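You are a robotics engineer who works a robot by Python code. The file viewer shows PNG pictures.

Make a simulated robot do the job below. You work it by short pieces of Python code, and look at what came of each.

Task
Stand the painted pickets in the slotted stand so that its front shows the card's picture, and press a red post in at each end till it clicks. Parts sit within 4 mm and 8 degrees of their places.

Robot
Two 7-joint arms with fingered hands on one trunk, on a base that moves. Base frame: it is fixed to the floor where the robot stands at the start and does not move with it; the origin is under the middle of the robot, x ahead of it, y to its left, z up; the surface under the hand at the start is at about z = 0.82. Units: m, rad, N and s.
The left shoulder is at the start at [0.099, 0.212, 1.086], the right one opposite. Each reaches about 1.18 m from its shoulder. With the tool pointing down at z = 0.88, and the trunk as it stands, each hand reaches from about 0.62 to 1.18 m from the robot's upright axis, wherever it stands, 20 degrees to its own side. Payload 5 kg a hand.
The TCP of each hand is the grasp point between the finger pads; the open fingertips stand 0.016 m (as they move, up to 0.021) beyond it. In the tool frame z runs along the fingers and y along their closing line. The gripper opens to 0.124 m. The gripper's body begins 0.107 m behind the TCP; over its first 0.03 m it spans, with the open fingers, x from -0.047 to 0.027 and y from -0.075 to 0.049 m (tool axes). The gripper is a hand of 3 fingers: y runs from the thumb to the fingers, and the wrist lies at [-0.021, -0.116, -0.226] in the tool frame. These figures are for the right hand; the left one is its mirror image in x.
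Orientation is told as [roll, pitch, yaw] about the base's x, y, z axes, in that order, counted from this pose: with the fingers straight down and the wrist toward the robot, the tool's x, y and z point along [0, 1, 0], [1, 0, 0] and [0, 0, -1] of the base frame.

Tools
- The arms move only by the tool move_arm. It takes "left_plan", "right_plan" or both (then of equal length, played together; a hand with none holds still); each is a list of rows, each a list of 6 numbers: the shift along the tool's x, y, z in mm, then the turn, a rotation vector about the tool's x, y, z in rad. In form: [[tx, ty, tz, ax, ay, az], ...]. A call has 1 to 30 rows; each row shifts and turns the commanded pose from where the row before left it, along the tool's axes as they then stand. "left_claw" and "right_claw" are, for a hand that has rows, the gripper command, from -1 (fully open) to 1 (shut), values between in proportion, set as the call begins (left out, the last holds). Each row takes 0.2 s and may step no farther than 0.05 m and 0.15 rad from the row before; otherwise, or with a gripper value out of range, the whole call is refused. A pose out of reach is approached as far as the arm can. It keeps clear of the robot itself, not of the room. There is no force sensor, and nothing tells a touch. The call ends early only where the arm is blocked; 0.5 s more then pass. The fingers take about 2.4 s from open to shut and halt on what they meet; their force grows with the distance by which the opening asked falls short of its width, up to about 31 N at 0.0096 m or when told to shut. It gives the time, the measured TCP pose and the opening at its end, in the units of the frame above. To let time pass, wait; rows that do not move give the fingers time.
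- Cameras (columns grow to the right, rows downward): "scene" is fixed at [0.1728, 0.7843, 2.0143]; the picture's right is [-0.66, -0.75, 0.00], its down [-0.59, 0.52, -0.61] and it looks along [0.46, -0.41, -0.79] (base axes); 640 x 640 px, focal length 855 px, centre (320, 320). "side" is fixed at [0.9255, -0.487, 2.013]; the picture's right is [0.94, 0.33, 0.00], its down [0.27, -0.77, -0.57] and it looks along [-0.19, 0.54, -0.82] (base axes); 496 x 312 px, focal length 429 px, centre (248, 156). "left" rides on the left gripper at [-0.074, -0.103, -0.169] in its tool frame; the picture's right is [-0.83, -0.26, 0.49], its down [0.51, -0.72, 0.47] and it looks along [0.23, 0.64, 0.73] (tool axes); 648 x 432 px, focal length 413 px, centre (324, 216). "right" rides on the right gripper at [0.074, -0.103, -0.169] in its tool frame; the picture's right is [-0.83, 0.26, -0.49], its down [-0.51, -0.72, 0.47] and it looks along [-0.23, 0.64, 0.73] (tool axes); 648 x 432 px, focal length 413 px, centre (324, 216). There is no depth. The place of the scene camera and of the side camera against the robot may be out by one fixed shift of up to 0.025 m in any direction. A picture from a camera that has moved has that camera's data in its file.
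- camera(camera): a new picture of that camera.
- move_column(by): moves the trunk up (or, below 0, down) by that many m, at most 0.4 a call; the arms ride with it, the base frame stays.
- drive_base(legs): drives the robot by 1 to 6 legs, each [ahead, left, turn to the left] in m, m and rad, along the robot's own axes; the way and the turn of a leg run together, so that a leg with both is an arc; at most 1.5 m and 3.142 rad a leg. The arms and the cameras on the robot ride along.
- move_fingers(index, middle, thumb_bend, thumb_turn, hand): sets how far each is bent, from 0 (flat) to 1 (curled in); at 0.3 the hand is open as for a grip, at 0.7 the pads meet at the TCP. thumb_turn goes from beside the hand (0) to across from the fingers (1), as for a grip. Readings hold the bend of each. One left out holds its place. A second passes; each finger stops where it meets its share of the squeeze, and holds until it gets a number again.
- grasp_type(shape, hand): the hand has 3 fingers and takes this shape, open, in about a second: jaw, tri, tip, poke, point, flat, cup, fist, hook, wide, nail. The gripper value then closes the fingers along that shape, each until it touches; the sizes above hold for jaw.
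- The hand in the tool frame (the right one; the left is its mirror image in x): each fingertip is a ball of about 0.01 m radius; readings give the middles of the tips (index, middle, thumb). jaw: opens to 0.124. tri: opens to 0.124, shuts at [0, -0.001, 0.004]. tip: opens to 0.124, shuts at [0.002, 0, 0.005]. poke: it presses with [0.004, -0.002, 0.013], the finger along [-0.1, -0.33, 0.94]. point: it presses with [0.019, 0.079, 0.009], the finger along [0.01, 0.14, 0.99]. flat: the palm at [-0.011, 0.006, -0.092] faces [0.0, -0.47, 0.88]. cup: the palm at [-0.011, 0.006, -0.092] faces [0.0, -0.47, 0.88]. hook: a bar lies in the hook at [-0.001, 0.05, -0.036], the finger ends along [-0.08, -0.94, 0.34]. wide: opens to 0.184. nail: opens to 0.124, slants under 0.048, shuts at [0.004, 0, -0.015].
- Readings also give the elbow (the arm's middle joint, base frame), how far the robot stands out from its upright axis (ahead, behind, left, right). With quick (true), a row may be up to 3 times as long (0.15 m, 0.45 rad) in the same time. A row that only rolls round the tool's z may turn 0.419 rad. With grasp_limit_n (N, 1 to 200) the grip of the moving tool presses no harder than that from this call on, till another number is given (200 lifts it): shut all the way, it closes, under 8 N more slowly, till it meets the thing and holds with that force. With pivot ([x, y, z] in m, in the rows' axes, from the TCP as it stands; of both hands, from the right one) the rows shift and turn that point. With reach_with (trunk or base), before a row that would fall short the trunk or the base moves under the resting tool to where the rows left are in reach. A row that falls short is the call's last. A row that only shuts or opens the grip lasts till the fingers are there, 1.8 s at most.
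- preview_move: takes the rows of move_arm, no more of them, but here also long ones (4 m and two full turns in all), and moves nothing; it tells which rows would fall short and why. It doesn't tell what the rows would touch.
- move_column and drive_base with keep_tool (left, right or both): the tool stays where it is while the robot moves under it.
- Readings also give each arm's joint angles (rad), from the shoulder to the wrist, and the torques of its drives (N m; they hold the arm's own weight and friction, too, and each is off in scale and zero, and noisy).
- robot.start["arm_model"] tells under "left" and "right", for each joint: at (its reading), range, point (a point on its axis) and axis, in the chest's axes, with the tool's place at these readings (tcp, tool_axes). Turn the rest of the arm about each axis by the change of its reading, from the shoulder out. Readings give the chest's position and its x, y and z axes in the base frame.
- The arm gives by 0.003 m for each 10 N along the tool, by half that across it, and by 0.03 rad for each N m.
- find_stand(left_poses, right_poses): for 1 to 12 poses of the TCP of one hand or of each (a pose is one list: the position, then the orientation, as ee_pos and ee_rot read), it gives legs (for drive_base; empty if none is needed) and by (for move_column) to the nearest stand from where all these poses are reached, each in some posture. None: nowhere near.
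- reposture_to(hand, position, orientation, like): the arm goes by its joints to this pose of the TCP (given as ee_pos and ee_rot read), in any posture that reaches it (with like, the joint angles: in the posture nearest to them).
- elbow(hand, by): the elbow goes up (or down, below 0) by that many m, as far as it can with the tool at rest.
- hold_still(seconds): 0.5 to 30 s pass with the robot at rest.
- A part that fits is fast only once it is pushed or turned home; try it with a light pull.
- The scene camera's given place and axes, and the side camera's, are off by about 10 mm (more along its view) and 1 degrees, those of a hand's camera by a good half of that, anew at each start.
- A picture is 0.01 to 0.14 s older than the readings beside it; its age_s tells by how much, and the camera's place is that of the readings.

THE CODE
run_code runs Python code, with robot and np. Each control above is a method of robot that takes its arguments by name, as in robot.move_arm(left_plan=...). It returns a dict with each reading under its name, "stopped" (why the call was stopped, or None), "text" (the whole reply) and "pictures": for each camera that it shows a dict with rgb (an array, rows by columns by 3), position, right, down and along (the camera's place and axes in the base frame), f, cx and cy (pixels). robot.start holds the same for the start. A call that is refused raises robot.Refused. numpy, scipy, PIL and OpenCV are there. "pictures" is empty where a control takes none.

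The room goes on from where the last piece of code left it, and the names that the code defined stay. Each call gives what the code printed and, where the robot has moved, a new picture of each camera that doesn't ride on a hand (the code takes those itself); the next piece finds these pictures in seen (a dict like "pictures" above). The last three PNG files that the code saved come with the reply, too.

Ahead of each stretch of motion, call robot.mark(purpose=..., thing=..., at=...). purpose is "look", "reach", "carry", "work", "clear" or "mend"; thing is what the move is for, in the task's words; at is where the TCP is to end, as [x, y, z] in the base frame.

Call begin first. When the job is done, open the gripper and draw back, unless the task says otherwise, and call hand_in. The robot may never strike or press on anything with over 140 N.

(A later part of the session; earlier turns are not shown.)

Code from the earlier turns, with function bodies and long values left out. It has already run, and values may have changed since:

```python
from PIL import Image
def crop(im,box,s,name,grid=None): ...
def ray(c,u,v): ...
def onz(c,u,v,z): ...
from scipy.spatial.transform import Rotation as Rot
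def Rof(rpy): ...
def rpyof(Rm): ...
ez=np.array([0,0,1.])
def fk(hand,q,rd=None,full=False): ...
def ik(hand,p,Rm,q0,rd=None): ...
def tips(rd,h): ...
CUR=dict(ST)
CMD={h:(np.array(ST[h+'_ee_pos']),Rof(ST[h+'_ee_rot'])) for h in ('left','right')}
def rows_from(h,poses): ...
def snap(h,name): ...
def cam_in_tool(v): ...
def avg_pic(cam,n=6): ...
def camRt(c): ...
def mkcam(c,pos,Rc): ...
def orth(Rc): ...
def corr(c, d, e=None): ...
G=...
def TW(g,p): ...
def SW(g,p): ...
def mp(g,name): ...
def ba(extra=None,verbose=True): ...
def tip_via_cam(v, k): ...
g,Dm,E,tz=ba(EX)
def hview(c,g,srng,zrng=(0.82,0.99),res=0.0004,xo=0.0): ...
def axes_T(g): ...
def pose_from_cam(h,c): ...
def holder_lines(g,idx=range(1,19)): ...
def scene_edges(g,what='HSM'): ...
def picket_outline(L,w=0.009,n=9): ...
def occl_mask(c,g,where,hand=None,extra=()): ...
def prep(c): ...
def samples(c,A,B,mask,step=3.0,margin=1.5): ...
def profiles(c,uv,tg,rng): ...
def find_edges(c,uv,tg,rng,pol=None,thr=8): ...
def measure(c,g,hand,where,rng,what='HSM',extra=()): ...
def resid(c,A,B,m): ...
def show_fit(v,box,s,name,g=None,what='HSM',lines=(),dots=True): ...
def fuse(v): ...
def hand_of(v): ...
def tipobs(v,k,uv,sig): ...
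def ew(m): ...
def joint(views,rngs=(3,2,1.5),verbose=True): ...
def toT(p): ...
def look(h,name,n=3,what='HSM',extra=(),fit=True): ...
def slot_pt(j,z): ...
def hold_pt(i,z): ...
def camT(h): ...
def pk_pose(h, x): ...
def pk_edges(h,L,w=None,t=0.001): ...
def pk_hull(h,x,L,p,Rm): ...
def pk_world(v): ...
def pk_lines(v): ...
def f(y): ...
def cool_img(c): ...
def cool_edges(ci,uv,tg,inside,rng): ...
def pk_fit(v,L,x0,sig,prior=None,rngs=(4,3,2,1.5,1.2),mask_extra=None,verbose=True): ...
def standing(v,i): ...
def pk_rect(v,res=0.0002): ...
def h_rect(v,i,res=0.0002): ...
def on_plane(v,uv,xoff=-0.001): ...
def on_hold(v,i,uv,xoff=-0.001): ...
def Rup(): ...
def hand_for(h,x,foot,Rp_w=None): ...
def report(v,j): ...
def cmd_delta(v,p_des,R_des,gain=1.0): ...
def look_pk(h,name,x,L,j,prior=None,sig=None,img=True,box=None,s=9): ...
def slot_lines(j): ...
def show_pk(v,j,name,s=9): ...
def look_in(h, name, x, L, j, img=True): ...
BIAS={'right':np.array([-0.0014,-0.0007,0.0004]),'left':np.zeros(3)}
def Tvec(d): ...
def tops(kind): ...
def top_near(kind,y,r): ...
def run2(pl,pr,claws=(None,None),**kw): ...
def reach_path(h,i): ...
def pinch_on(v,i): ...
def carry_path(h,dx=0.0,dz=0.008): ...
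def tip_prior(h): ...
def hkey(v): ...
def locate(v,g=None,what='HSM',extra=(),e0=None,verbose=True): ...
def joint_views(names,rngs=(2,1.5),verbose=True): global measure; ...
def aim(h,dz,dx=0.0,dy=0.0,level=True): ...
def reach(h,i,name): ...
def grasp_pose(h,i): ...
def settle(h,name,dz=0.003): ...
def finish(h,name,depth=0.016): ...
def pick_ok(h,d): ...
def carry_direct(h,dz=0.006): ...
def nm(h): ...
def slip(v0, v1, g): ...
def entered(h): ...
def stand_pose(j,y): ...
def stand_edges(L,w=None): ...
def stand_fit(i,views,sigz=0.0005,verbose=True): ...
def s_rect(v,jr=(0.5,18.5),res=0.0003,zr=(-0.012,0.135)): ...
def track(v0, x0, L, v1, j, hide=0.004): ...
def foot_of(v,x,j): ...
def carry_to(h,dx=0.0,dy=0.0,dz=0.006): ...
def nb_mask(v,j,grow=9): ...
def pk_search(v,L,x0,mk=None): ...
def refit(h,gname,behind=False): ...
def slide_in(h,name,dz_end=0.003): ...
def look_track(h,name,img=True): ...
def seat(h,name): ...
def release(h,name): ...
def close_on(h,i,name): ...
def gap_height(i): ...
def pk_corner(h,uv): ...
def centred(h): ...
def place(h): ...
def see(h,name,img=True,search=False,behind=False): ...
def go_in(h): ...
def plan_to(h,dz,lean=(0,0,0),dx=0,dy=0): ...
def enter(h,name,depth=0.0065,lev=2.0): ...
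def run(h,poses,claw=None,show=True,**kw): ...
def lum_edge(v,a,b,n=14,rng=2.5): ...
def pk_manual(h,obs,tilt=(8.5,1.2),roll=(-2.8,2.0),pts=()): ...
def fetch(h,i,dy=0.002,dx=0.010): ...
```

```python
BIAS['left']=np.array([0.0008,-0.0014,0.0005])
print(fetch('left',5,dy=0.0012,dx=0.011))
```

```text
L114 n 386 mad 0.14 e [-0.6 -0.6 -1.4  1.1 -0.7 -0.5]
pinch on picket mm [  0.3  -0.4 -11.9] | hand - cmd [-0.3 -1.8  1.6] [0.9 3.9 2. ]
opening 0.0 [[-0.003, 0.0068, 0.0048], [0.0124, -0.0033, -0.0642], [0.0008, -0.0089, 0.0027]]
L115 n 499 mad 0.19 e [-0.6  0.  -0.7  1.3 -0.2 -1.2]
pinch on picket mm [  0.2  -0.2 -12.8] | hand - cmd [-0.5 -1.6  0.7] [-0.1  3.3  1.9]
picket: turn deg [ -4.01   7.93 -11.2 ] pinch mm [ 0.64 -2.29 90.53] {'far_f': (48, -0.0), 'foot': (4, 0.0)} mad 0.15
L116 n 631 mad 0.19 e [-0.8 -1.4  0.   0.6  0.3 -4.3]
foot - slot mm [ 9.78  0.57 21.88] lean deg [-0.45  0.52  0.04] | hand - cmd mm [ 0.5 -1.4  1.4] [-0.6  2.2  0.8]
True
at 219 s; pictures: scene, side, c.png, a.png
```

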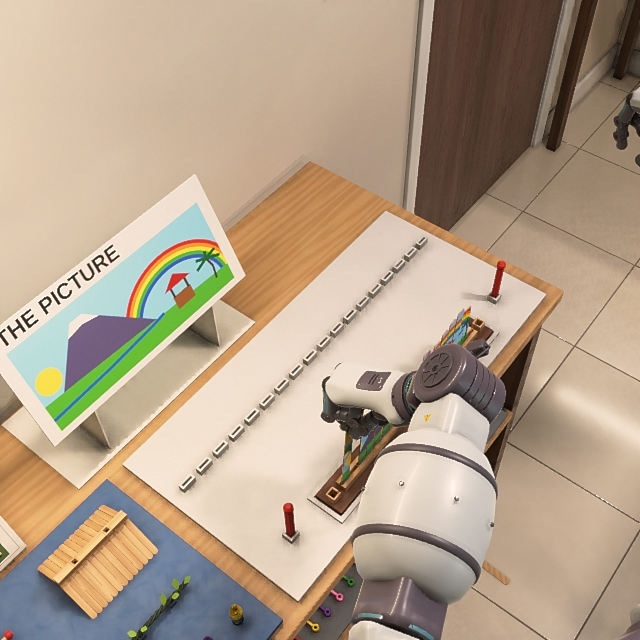

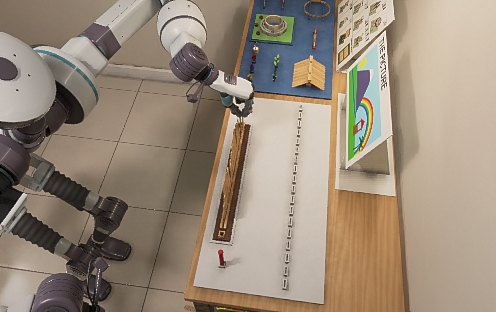

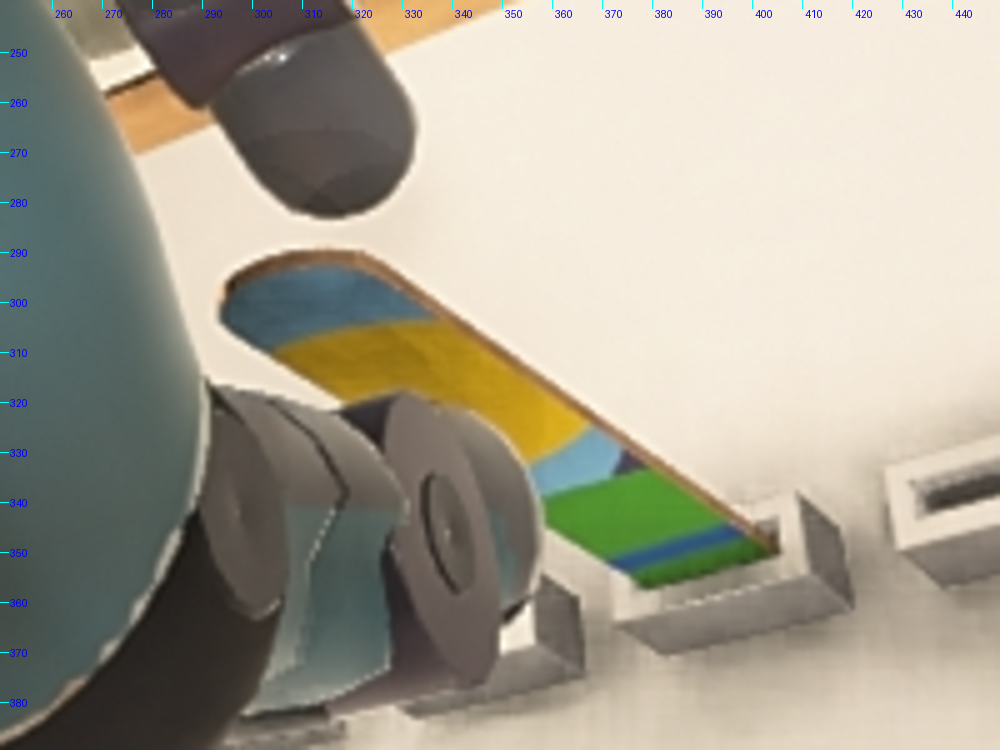

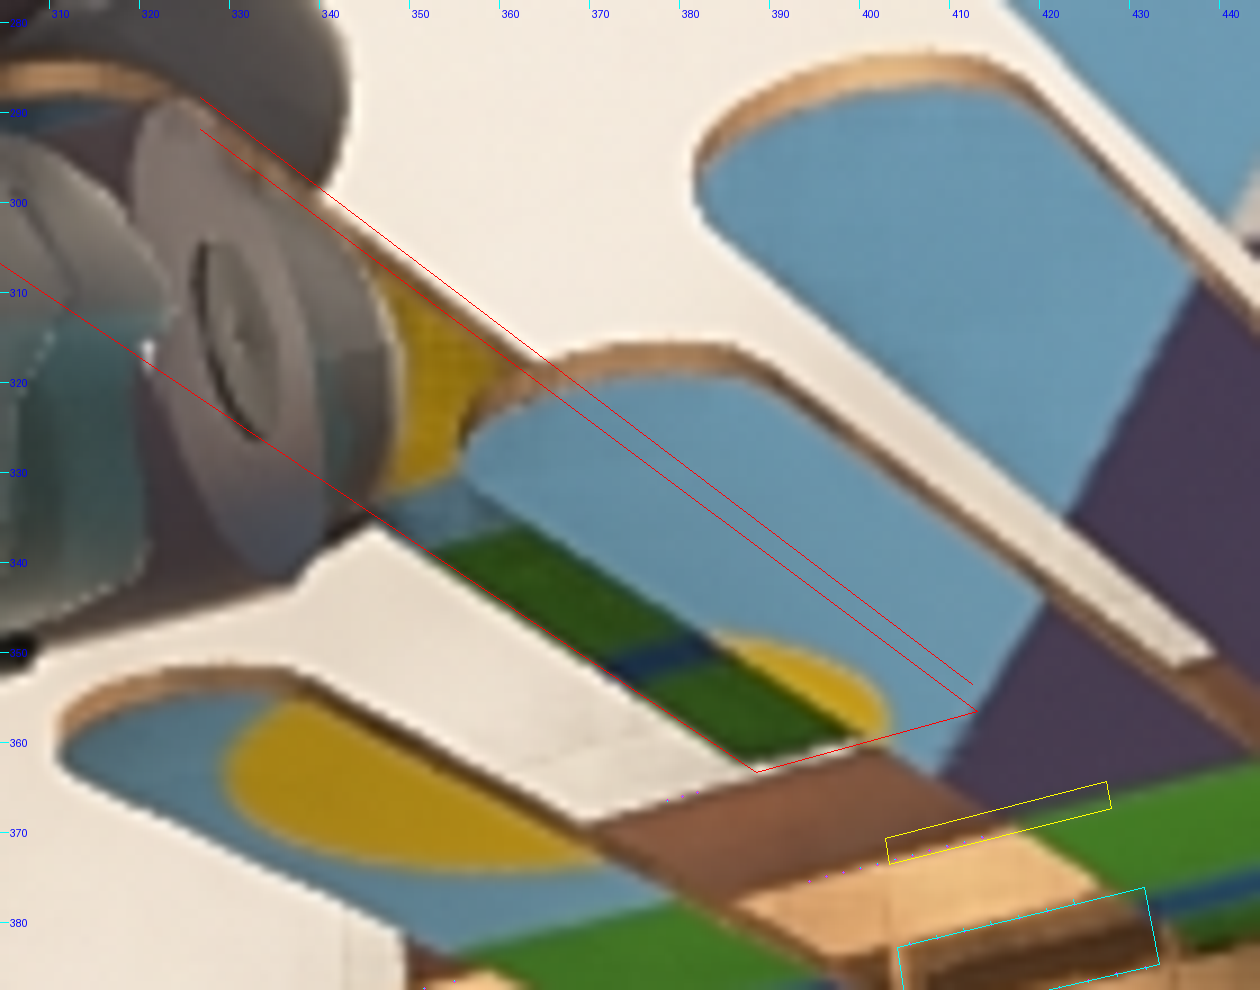

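```python
pk_corner('left',np.array([388.0,362.6])); print(go_in('left'))
```

```text
foot - slot mm [10.3   0.84 21.88] lean deg [-0.28  0.19  0.04] | hand - cmd mm [ 0.5 -1.4  1.4] [-0.6  2.2  0.8]
picket: turn deg [ -4.04   7.39 -11.4 ] pinch mm [ 1.39 -2.56 90.53] {'far_f': (13, 0.19), 'foot': (11, 0.0), 'near_f': (57, 0.05)} mad 0.17
L117 n 599 mad 0.19 e [-1.3 -0.5 -0.4 -0.2 -1.3  0.5]
foot - slot mm [-1.4   1.42  3.69] lean deg [-0.17  0.2  -0.29] | hand - cmd mm [ 0.2 -0.   2.1] [-2.2  9.  -0.4]
L118 foot really at mm [-0.2 -0.2 -7.8] unmoved it would be [-0.4  0.3 -7.7] slide mm -0.1 hand - cmd [-0.2  0.3  0.9]
L119 foot really at mm [  0.1  -0.4 -13.4] unmoved it would be [ -0.   -0.4 -13.4] slide mm 0.0 hand - cmd [-0.1 -0.2  1.7]
L120 n 545 mad 0.20 e [-0.4 -0.5  0.2 -0.2 -0.6  0.4]
True
at 224 s; pictures: scene, side, c.png, a.png, b.png
```

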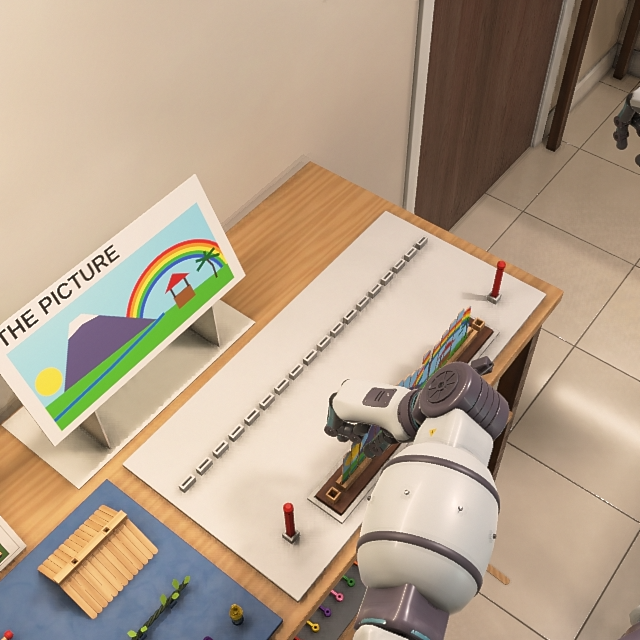

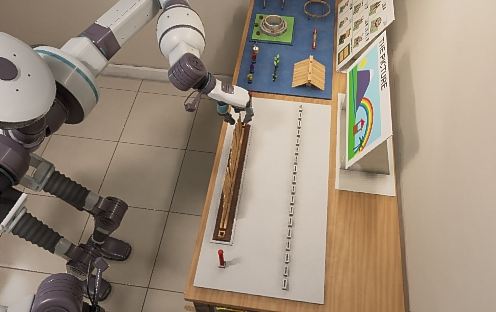

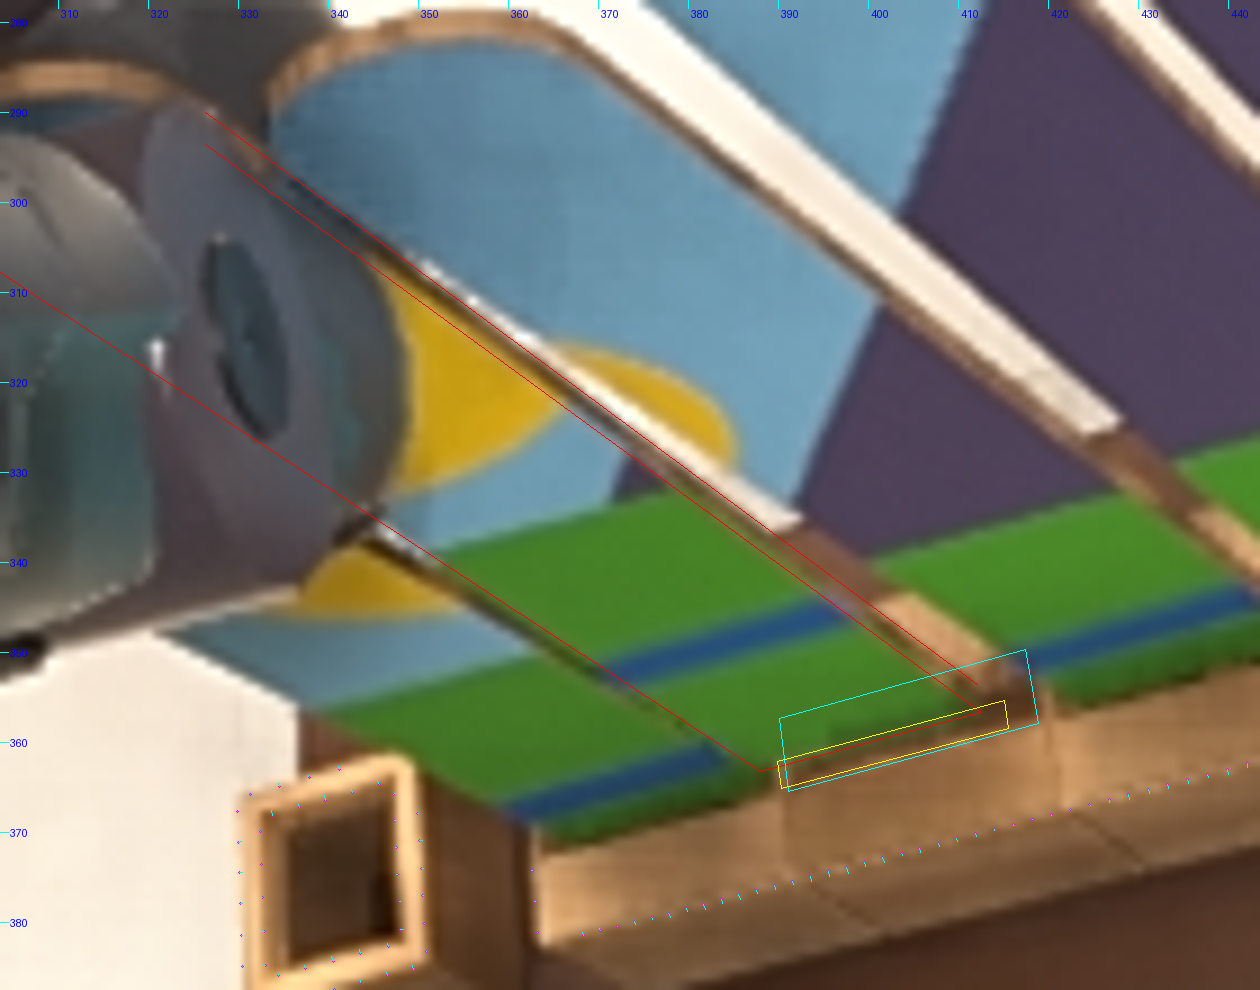

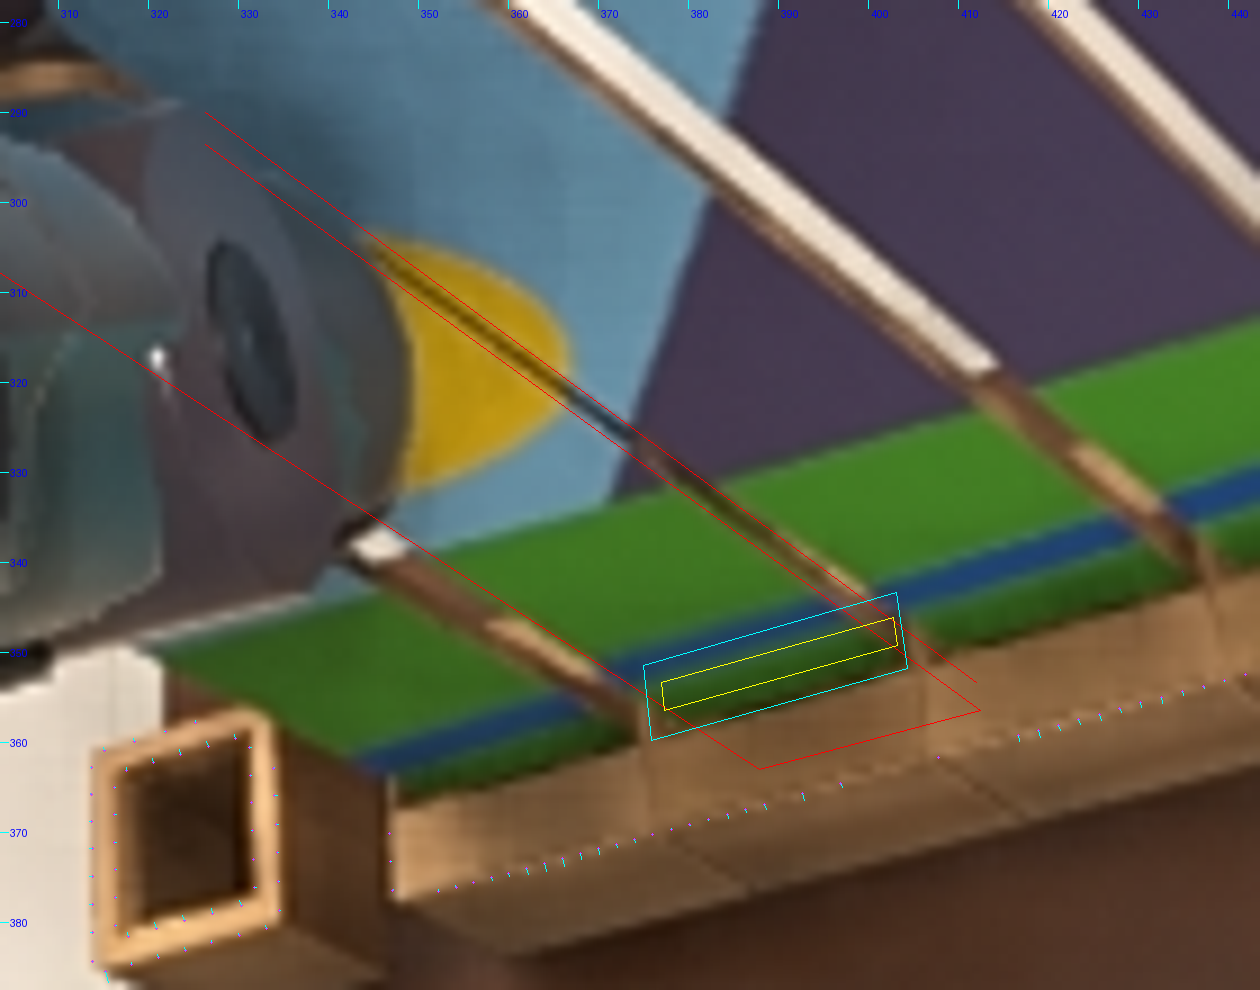

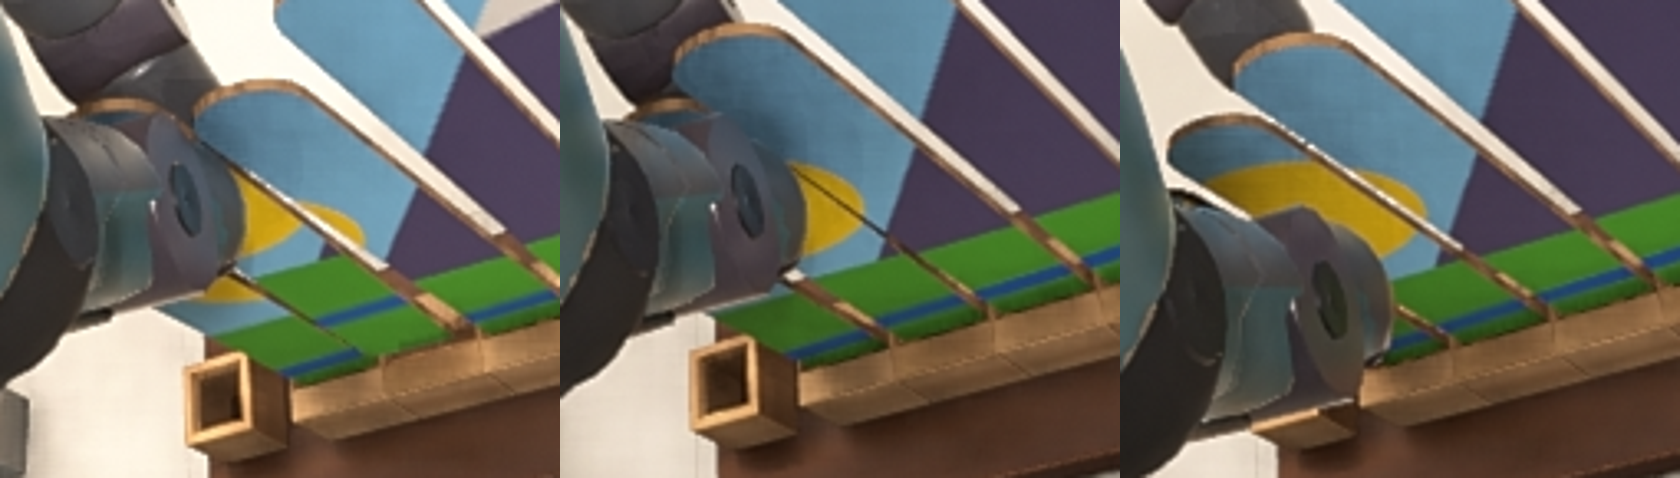

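```python
sd=avg_pic('side',4); sc=avg_pic('scene',4)
crop(sd['rgb'],(0,0,300,312),4,'a.png',20)
crop(sc['rgb'],(380,280,640,640),3.5,'b.png',20)
cs=corr(sd,Dm['side']); cc=corr(sc,Dm['scene'])
for uv in [(133,250),(110,293),(100,262),(72,288)]: print(uv,onz(cs,*uv,0.02).round(3))
print(CUR['chest position'],CUR['chest axes'],CUR['stands out'],CUR['trunk travel left (down, up)'],CUR['left_joint angles'],CUR['right_joint angles'])
```

```text
(133, 250) [0.122 0.119 0.02 ]
(110, 293) [ 0.118 -0.103  0.02 ]
(100, 262) [-0.001  0.014  0.02 ]
(72, 288) [-0.061 -0.138  0.02 ]
[0.084, -0.0004, 1.0939] [[0.8051, 0.0, -0.5932], [0.0, 1.0, 0.0], [0.5932, 0.0, 0.8051]] [0.731, 0.298, 0.754, 0.756] [-0.27, 0.293] [-0.456, 1.784, 1.239, 2.429, 0.963, -1.529, 1.428] [2.494, 1.377, -1.511, 2.189, 1.182, -1.333, 0.944]
at 224 s; pictures: a.png, b.png
```

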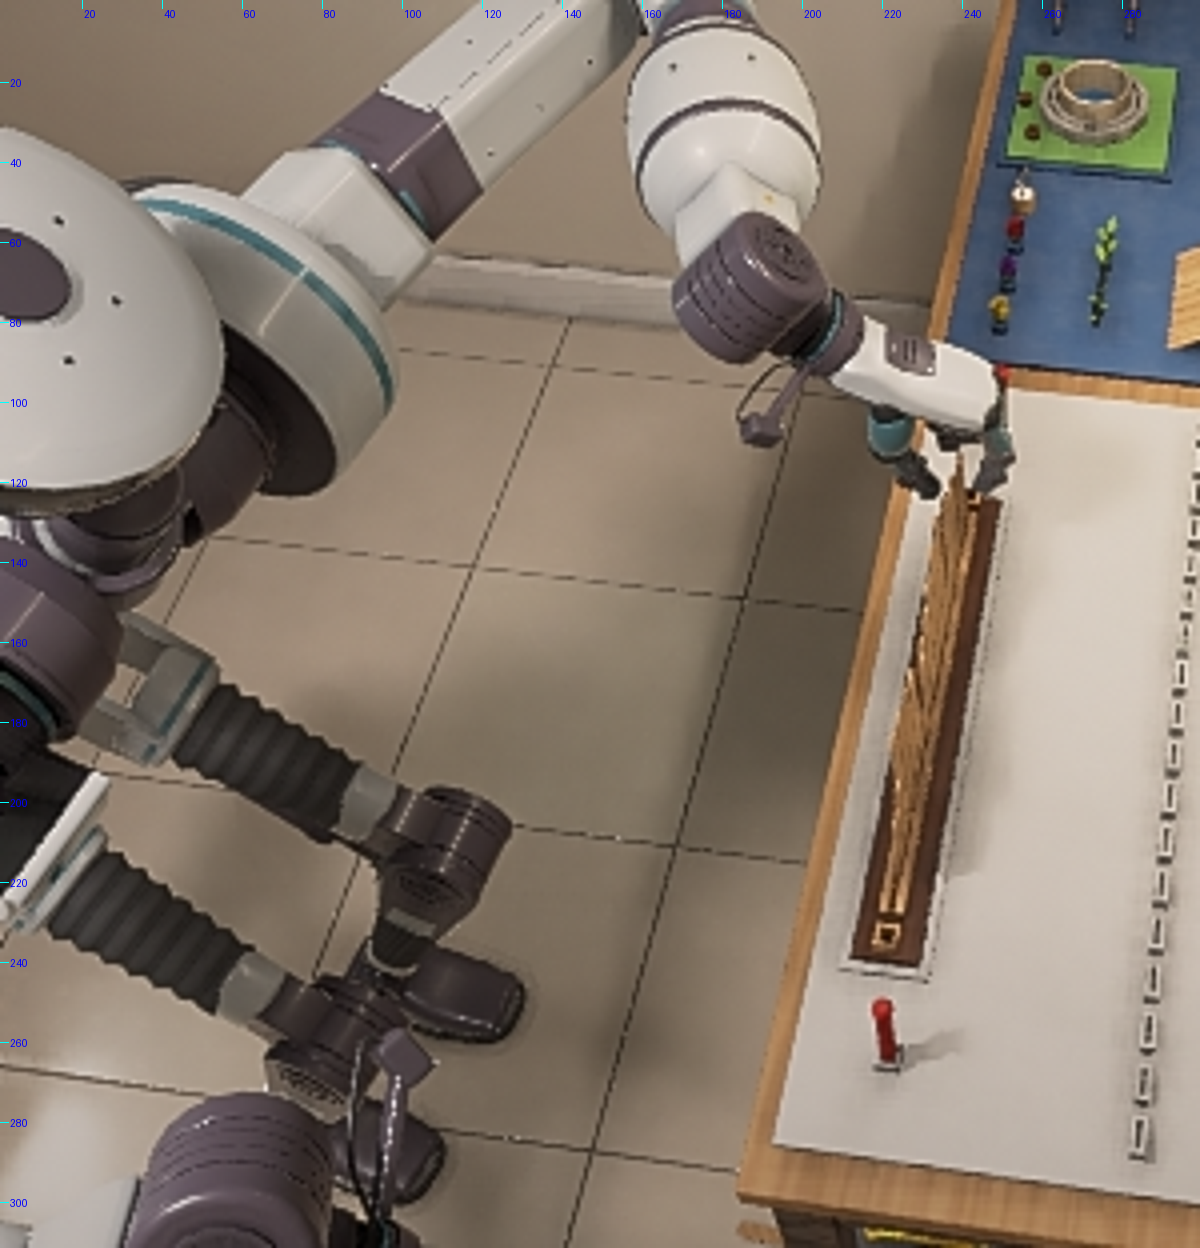

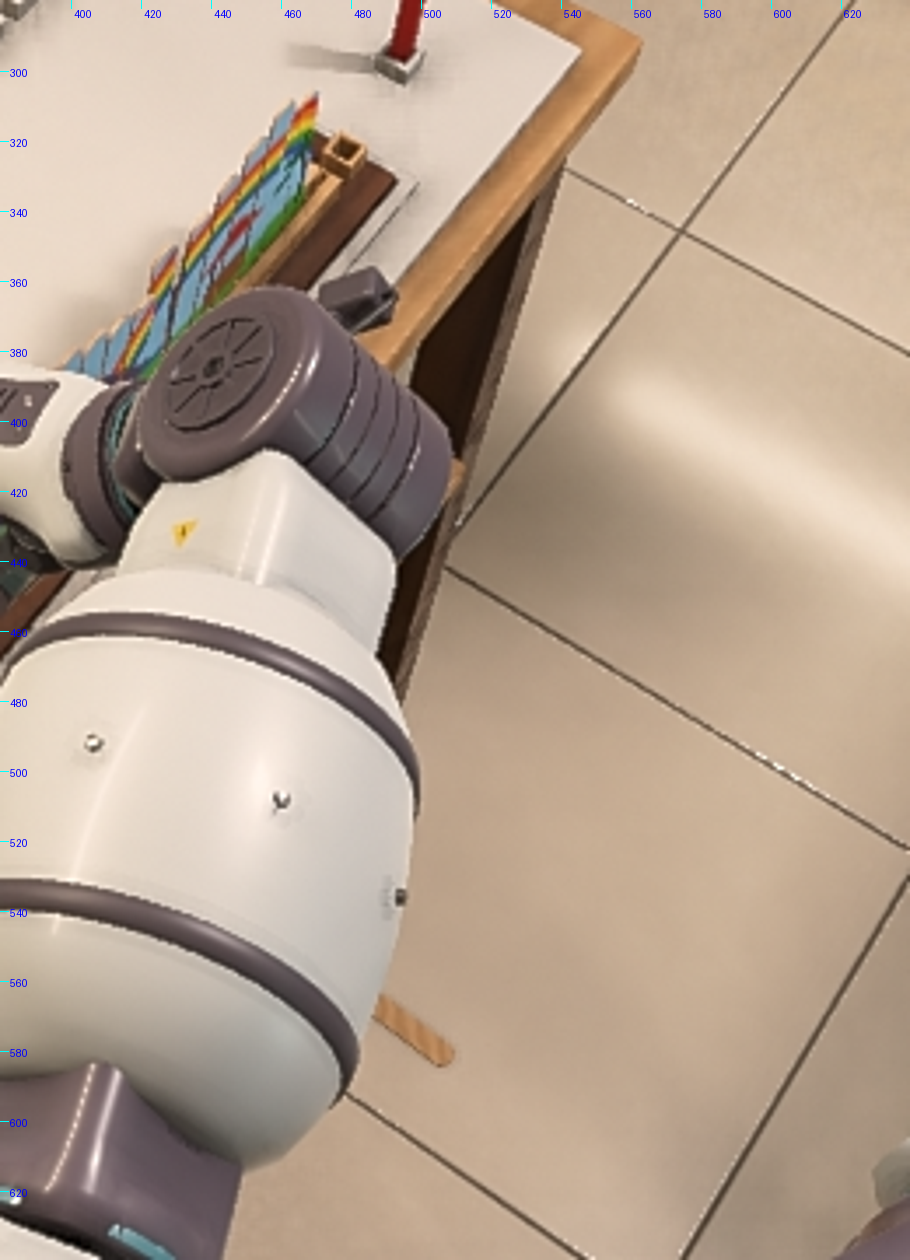

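```python
o,d=ray(cs,55,88); print('head front',(o+d*(0.0-o[1])/d[1]).round(3)); o,d=ray(cs,127,205); print('left knee front',(o+d*(0.12-o[1])/d[1]).round(3))
# table front edge
for uv in [(184,298),(232,85),(208,190)]: print(uv,toT(onz(cs,*uv,0.826)).round(3))
print(toT(onz(cc,563,292,0.826)).round(3))
print('wall',[onz(cs,*uv,0).round(2) for uv in [(110,74),(160,80)]])
FOOT=np.array([0.5625,-0.0344,0.001]); TOP=np.array([0.4666,-0.046,0.001]); ax_=(FOOT-TOP)/np.linalg.norm(FOOT-TOP)
def chest_after(by):
    t=np.radians(36.4-52*by); c=np.array(CUR['chest position'])+[-0.23*by,0,by]
    return {'chest position':c,'chest axes':[[np.cos(t),0,-np.sin(t)],[0,1,0],[np.sin(t),0,np.cos(t)]]}
def Rfloor(lean,yaw=np.arctan2(ax_[1],ax_[0])-np.pi/2):
    return Rot.from_rotvec(-np.cross(ez,ax_)*np.radians(lean)).as_matrix()@Rof([0,0,yaw])
pg=(FOOT+TOP)/2+ax_*0.004+ez*0.01
for by in (-0.1,-0.15,-0.2,-0.26):
  for lean in (0,6):
    rd=chest_after(by); q,e=ik('left',pg,Rfloor(lean),np.array([0.5,0.6,0.5,1.2,0.5,-0.5,0.]),rd); p,Rm,J=fk('left',q,rd,True)
    print(by,lean,q.round(2),round(e,3),'elbow',toT(J[3]).round(3),'wrist',toT(J[5]).round(3))
print(robot.find_stand(left_poses=[list(map(float,np.r_[pg,rpyof(Rfloor(5))]))])['text'])
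```

```text
head front [0.326 0.    1.337]
left knee front [0.226 0.12  0.542]
(184, 298) [-0.266 -0.395  0.826]
(232, 85) [-0.263  0.409  0.826]
(208, 190) [-0.266 -0.053  0.826]
[-0.271 -0.384  0.826]
wall [array([-0.59,  1.18,  0.  ]), array([-0.26,  1.23,  0.  ])]
-0.1 0 [ 0.85  0.08 -0.57  0.92  0.97 -0.77 -1.52] 0.0 elbow [-0.609  0.11   0.51 ] wrist [-0.329 -0.098  0.237]
-0.1 6 [ 0.81  0.11 -0.61  0.98  0.95 -0.66 -1.52] 0.0 elbow [-0.626  0.125  0.507] wrist [-0.352 -0.096  0.238]
-0.15 0 [ 0.83  0.15 -0.6   1.16  0.88 -0.84 -1.33] 0.0 elbow [-0.626  0.147  0.456] wrist [-0.329 -0.098  0.237]
-0.15 6 [ 0.8   0.18 -0.64  1.22  0.84 -0.73 -1.32] 0.0 elbow [-0.637  0.163  0.457] wrist [-0.352 -0.096  0.238]
-0.2 0 [ 0.83  0.21 -0.61  1.37  0.81 -0.91 -1.19] 0.0 elbow [-0.632  0.176  0.407] wrist [-0.329 -0.098  0.237]
-0.2 6 [ 0.8   0.24 -0.66  1.41  0.76 -0.81 -1.18] 0.0 elbow [-0.642  0.192  0.409] wrist [-0.352 -0.096  0.238]
-0.26 0 [ 0.84  0.27 -0.63  1.57  0.76 -1.   -1.05] 0.0 elbow [-0.632  0.204  0.351] wrist [-0.329 -0.098  0.237]
-0.26 6 [ 0.82  0.3  -0.66  1.61  0.69 -0.9  -1.04] 0.0 elbow [-0.642  0.218  0.354] wrist [-0.352 -0.096  0.238]
legs: []
by: -0.2
at 224 s; pictures: scene, side
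```

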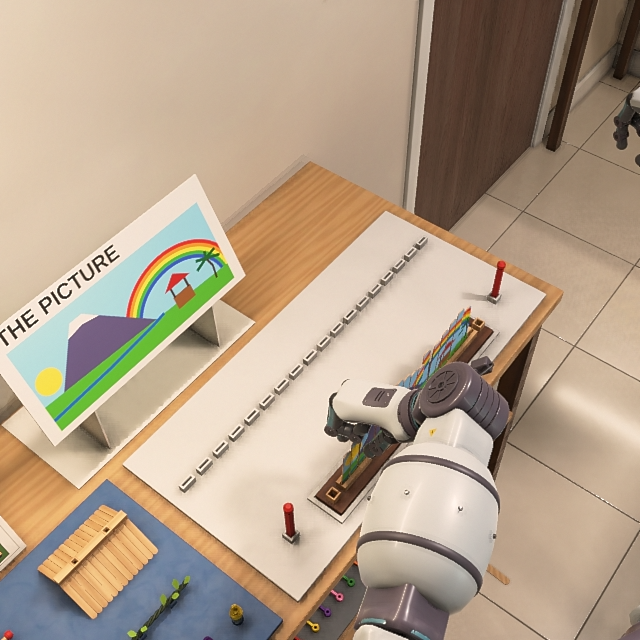

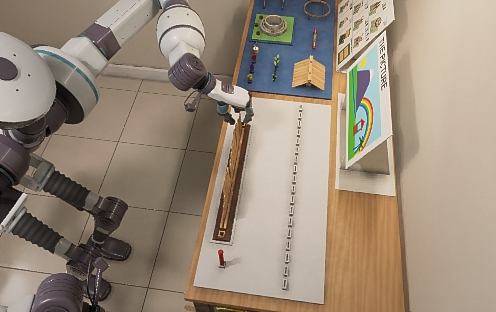

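```python
from scipy.spatial.transform import Slerp
def path2(h,way,Rs,vmax=0.045,acc=0.012,blend=0.05,vend=0.006,wmax=0.12,start=None):
    # rounded polyline with an orientation for every corner; turning counts toward the step size
    p0,Ra=start or CMD[h]; W=[np.asarray(p0,float)]+[np.asarray(w,float) for w in way]; Rs=[Ra]+list(Rs)
    bl=blend if hasattr(blend,'__len__') else [blend]*len(W); n=len(W)
    P=[W[0]]; U=[0.0]
    for k in range(1,n-1):
        a,b,c=W[k-1],W[k],W[k+1]; la,lc=np.linalg.norm(a-b),np.linalg.norm(c-b)
        fa=min(bl[k-1]/la,1.0 if k==1 else 0.5); fc=min(bl[k-1]/lc,1.0 if k==n-2 else 0.5)
        for t in np.linspace(0,1,14):
            P.append((1-t)**2*(b+(a-b)*fa)+2*t*(1-t)*b+t*t*(b+(c-b)*fc)); U.append((1-t)**2*(k-fa)+2*t*(1-t)*k+t*t*(k+fc))
    P.append(W[-1]); U.append(n-1.0); P=np.array(P); U=np.array(U)
    Uf=np.linspace(0,n-1,600); Pf=np.stack([np.interp(Uf,U,P[:,k]) for k in range(3)],1)
    sl=Slerp(np.arange(n),Rot.from_matrix(np.array(Rs))); Rf=sl(Uf)
    dp=np.linalg.norm(np.diff(Pf,axis=0),axis=1); dr=(Rf[:-1].inv()*Rf[1:]).magnitude()
    s=np.r_[0,np.cumsum(np.maximum(dp,dr*vmax/wmax)+1e-9)]; m=1
    while True:
        v=np.array([min(vmax,acc*(i+1),vend+acc*(m-1-i)) for i in range(m)])
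        if v.sum()>=s[-1]: break
        m+=1
    u=np.interp(np.cumsum(v)/v.sum()*s[-1],s,Uf)
    return [(np.array([np.interp(x,Uf,Pf[:,k]) for k in range(3)]),sl(min(x,n-1)).as_matrix()) for x in u]
def sim(h,pts,rd=None,q=None,every=2):
    q=np.array(CUR[h+'_joint angles']) if q is None else q; rd=rd or CUR
    for k,(p,Rm) in enumerate(pts):
        q,e=ik(h,p,Rm,q,rd); _,_,J=fk(h,q,rd,True)
        if k%every==0 or k==len(pts)-1: print(k,'tcp',toT(p).round(3),'wrist',toT(J[5]).round(3),'elbow',toT(J[3]).round(3),q.round(2),round(e,2))
    return q
T_=lambda x,y,z: TW(G,[x,y,z])
p0,R0=CMD['left']
way=[np.r_[p0[:2],1.005],T_(-0.41,0.20,1.0),T_(-0.43,0.05,0.62),T_(-0.385,-0.205,0.31)]
Rs=[R0,Rof([0,-0.1,-0.55]),Rfloor(6,-1.2),Rfloor(6)]
pts=path2('left',way,Rs,blend=[0.025,0.07,0.15],vmax=0.048); print(len(pts))
sim('left',pts)
print(robot.preview_move(left_plan=rows_from('left',pts[:30]))['text'])
```

```text
30
0 tcp [-0.196  0.155  0.948] wrist [-0.342  0.136  1.156] elbow [-0.525  0.54   1.169] [-0.14  1.82  0.92  2.43  0.99 -1.47  1.46] 0.0
2 tcp [-0.207  0.157  1.002] wrist [-0.352  0.139  1.21 ] elbow [-0.56   0.527  1.258] [ 0.35  1.95  0.51  2.42  1.16 -1.35  1.48] 0.0
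4 tcp [-0.25   0.166  1.004] wrist [-0.393  0.184  1.214] elbow [-0.624  0.562  1.214] [ 0.79  1.83  0.13  2.49  1.24 -1.23  1.19] 0.0
6 tcp [-0.303  0.178  1.002] wrist [-0.421  0.235  1.221] elbow [-0.651  0.586  1.078] [ 2.6   1.68 -1.5   2.51  1.41 -1.35  0.76] 1.28
8 tcp [-0.356  0.188  1.   ] wrist [-0.447  0.284  1.222] elbow [-0.71   0.589  1.04 ] [ 2.72  1.83 -1.56  2.51  1.65 -1.3   0.41] 2.13
10 tcp [-0.399  0.189  0.978] wrist [-0.458  0.316  1.2  ] elbow [-0.75   0.584  1.001] [ 2.81  1.94 -1.66  2.51  1.84 -1.29  0.08] 2.73
12 tcp [-0.415  0.159  0.896] wrist [-0.431  0.31   1.114] elbow [-0.755  0.578  0.975] [ 2.86  1.98 -1.97  2.51  1.78 -1.19 -0.18] 5.08
14 tcp [-0.42   0.125  0.81 ] wrist [-0.417  0.278  1.016] elbow [-0.735  0.586  1.011] [ 2.67  1.89 -2.16  2.51  1.64 -0.91 -0.34] 5.32
16 tcp [-0.424  0.09   0.723] wrist [-0.426  0.23   0.928] elbow [-0.647  0.585  1.074] [ 2.01  1.66 -1.88  2.51  1.32 -0.56 -0.26] 3.61
18 tcp [-0.424  0.048  0.64 ] wrist [-0.45   0.168  0.863] elbow [-0.562  0.561  1.034] [ 1.74  1.46 -1.82  2.51  0.78 -0.55  0.08] 0.07
20 tcp [-0.42  -0.001  0.562] wrist [-0.438  0.118  0.786] elbow [-0.519  0.524  0.944] [ 1.36  1.25 -1.54  2.38  0.66 -0.6   0.06] 0.0
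22 tcp [-0.411 -0.058  0.489] wrist [-0.423  0.061  0.713] elbow [-0.498  0.472  0.859] [ 1.23  1.04 -1.46  2.21  0.63 -0.63 -0.02] 0.0
24 tcp [-0.401 -0.117  0.417] wrist [-0.405  0.001  0.643] elbow [-0.487  0.411  0.79 ] [ 1.17  0.85 -1.43  2.01  0.65 -0.63 -0.15] 0.0
26 tcp [-0.391 -0.172  0.35 ] wrist [-0.39  -0.055  0.576] elbow [-0.482  0.346  0.739] [ 1.13  0.68 -1.42  1.8   0.7  -0.61 -0.29] 0.0
28 tcp [-0.386 -0.201  0.314] wrist [-0.381 -0.085  0.541] elbow [-0.487  0.309  0.714] [ 1.11  0.59 -1.39  1.68  0.75 -0.59 -0.4 ] 0.0
29 tcp [-0.385 -0.205  0.31 ] wrist [-0.38  -0.089  0.537] elbow [-0.491  0.304  0.708] [ 1.09  0.58 -1.37  1.66  0.76 -0.6  -0.43] 0.0
left hand would fall short: row 6, 7, 8, 9, 10, 11, 12, 13 (row 6: joint 4 at its end (1 is at the shoulder); short by 0.009 m and 0.035 rad; another posture of the arm reaches the last pose; with reach_with the robot looks for a place from which the rows are in reach)
left fingertips at the last pose, as now bent (base frame): [[0.49, -0.061, 0.306], [0.495, -0.033, 0.372], [0.486, -0.016, 0.307]]
at 224 s; pictures: scene, side
```

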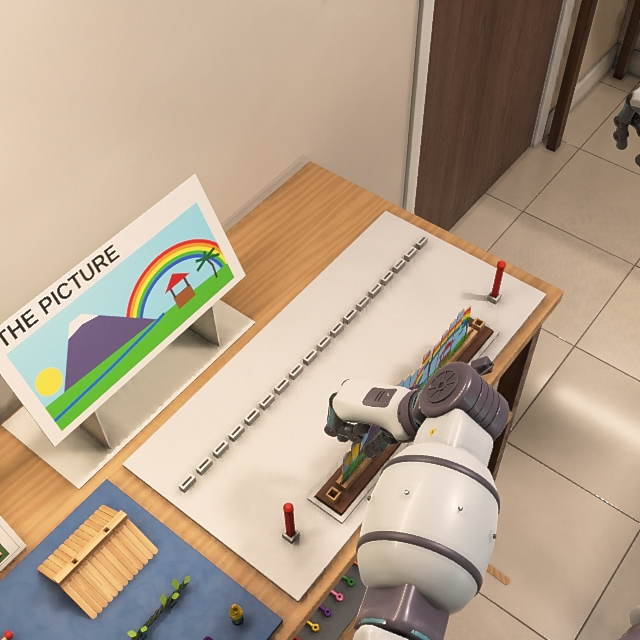

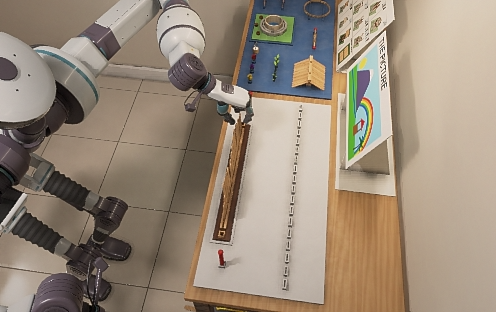

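```python
way=[np.r_[p0[:2],1.01],T_(-0.375,0.215,1.01),T_(-0.39,0.19,0.76),T_(-0.415,-0.03,0.50),T_(-0.385,-0.205,0.31)]
Rs=[R0,Rof([0,-0.02,-1.15]),Rfloor(0,-1.39),Rfloor(4),Rfloor(6)]
pts=path2('left',way,Rs,blend=[0.025,0.06,0.12,0.12],vmax=0.048,wmax=0.14); print(len(pts))
sim('left',pts)
big=rows_from('left',pts)
print(robot.preview_move(left_plan=big[:30])['text'])
```

```text
34
0 tcp [-0.196  0.155  0.948] wrist [-0.342  0.136  1.156] elbow [-0.525  0.54   1.169] [-0.14  1.82  0.92  2.43  0.99 -1.47  1.46] 0.0
2 tcp [-0.203  0.157  1.004] wrist [-0.348  0.139  1.212] elbow [-0.559  0.526  1.26 ] [ 0.35  1.95  0.52  2.41  1.17 -1.35  1.48] 0.0
4 tcp [-0.227  0.166  1.01 ] wrist [-0.368  0.184  1.222] elbow [-0.606  0.557  1.215] [ 0.64  1.83  0.28  2.43  1.25 -1.22  1.12] 0.0
6 tcp [-0.259  0.176  1.01 ] wrist [-0.384  0.23   1.225] elbow [-0.666  0.571  1.207] [ 1.14  1.85 -0.21  2.44  1.45 -1.03  0.74] 0.0
8 tcp [-0.291  0.187  1.01 ] wrist [-0.391  0.271  1.228] elbow [-0.711  0.577  1.2  ] [ 1.42  1.89 -0.5   2.41  1.73 -0.92  0.28] 0.0
10 tcp [-0.323  0.197  1.01 ] wrist [-0.391  0.304  1.231] elbow [-0.726  0.585  1.159] [ 1.72  1.87 -0.76  2.38  1.97 -1.02 -0.14] 0.0
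12 tcp [-0.35   0.206  1.003] wrist [-0.382  0.325  1.226] elbow [-0.721  0.59   1.117] [ 2.02  1.82 -1.02  2.34  2.13 -1.17 -0.45] 0.0
14 tcp [-0.377  0.21   0.962] wrist [-0.379  0.331  1.185] elbow [-0.728  0.591  1.1  ] [ 2.14  1.84 -1.23  2.35  2.19 -1.22 -0.7 ] 0.0
16 tcp [-0.383  0.201  0.869] wrist [-0.374  0.32   1.093] elbow [-0.725  0.591  1.099] [ 2.08  1.84 -1.43  2.39  2.08 -1.09 -0.85] 0.0
18 tcp [-0.39   0.178  0.778] wrist [-0.37   0.295  1.004] elbow [-0.686  0.59   1.1  ] [ 1.9   1.76 -1.52  2.39  1.95 -0.92 -0.95] 0.0
20 tcp [-0.396  0.134  0.696] wrist [-0.377  0.25   0.922] elbow [-0.625  0.581  1.079] [ 1.65  1.62 -1.49  2.39  1.73 -0.73 -0.87] 0.0
22 tcp [-0.403  0.075  0.624] wrist [-0.386  0.19   0.85 ] elbow [-0.563  0.56   1.019] [ 1.46  1.44 -1.45  2.36  1.4  -0.64 -0.65] 0.0
24 tcp [-0.409  0.014  0.553] wrist [-0.394  0.129  0.779] elbow [-0.524  0.523  0.936] [ 1.29  1.24 -1.4   2.29  1.11 -0.64 -0.46] 0.0
26 tcp [-0.409 -0.048  0.482] wrist [-0.397  0.068  0.708] elbow [-0.506  0.472  0.852] [ 1.18  1.04 -1.36  2.16  0.92 -0.66 -0.39] 0.0
28 tcp [-0.401 -0.11   0.413] wrist [-0.392  0.005  0.639] elbow [-0.501  0.411  0.78 ] [ 1.11  0.85 -1.33  1.99  0.82 -0.67 -0.39] 0.0
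30 tcp [-0.391 -0.17   0.349] wrist [-0.384 -0.054  0.575] elbow [-0.502  0.346  0.726] [ 1.07  0.67 -1.32  1.79  0.78 -0.65 -0.44] 0.0
32 tcp [-0.386 -0.201  0.314] wrist [-0.381 -0.085  0.541] elbow [-0.507  0.308  0.701] [ 1.05  0.58 -1.31  1.67  0.77 -0.63 -0.48] 0.0
33 tcp [-0.385 -0.205  0.31 ] wrist [-0.38  -0.089  0.537] elbow [-0.509  0.303  0.697] [ 1.04  0.57 -1.3   1.66  0.77 -0.63 -0.5 ] 0.0
every row is in reach
left fingertips at the last pose, as now bent (base frame): [[0.468, 0.0, 0.375], [0.474, 0.027, 0.441], [0.464, 0.044, 0.376]]
at 224 s; pictures: scene, side
```

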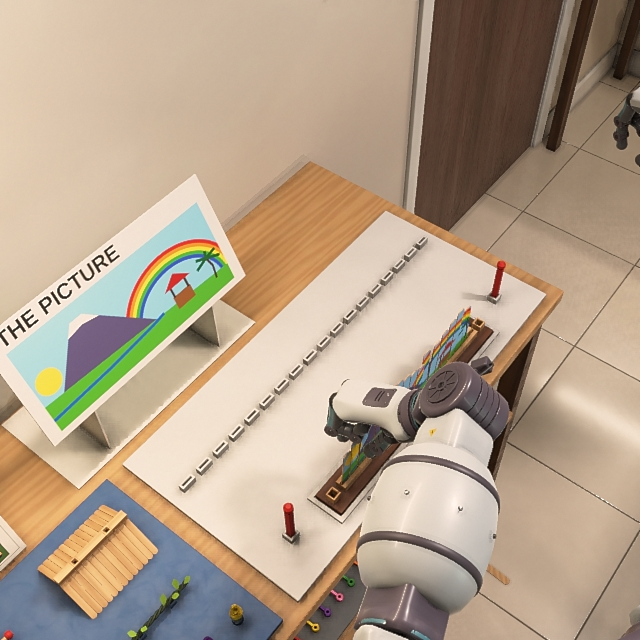

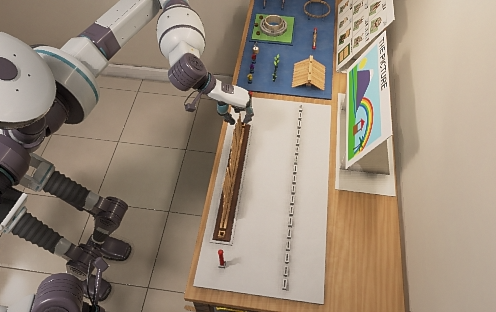

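```python
robot.mark(purpose='mend',thing='picket for slot 18, fallen on the floor',at=[float(q) for q in pg])
way=[np.r_[p0[:2],1.01],T_(-0.375,0.215,1.01),T_(-0.39,0.195,0.80),T_(-0.40,0.12,0.67)]
Rs=[R0,Rof([0,-0.02,-1.15]),Rfloor(0,-1.38),Rfloor(1.5,-1.42)]
pts=path2('left',way,Rs,blend=[0.025,0.06,0.08],vmax=0.048,wmax=0.14,vend=0.015); print(len(pts))
r=run('left',pts)
q=np.array(CUR['left_joint angles']); _,_,J=fk('left',q,CUR,True); print(q,'elbow',toT(J[3]).round(3),'wrist',toT(J[5]).round(3),CUR['left_elbow'])
v=look('left',nm('left'),fit=False); Image.fromarray(v['pic']['rgb']).resize((1296,864)).save('a.png')
```

```text
23
left t 228.8 rows 23 stopped None pos [0.415  0.2789 0.6706] err mm [-0.8  0.2  0.6] rot err [0.001  0.0054 0.001 ] open 0.0226
[-0.616  1.566  0.723  2.384  1.646 -0.695 -0.834] elbow [-0.607  0.577  1.063] wrist [-0.38   0.234  0.898] [0.1303, 0.6893, 1.0645]
at 229 s; pictures: scene, side, a.png
```

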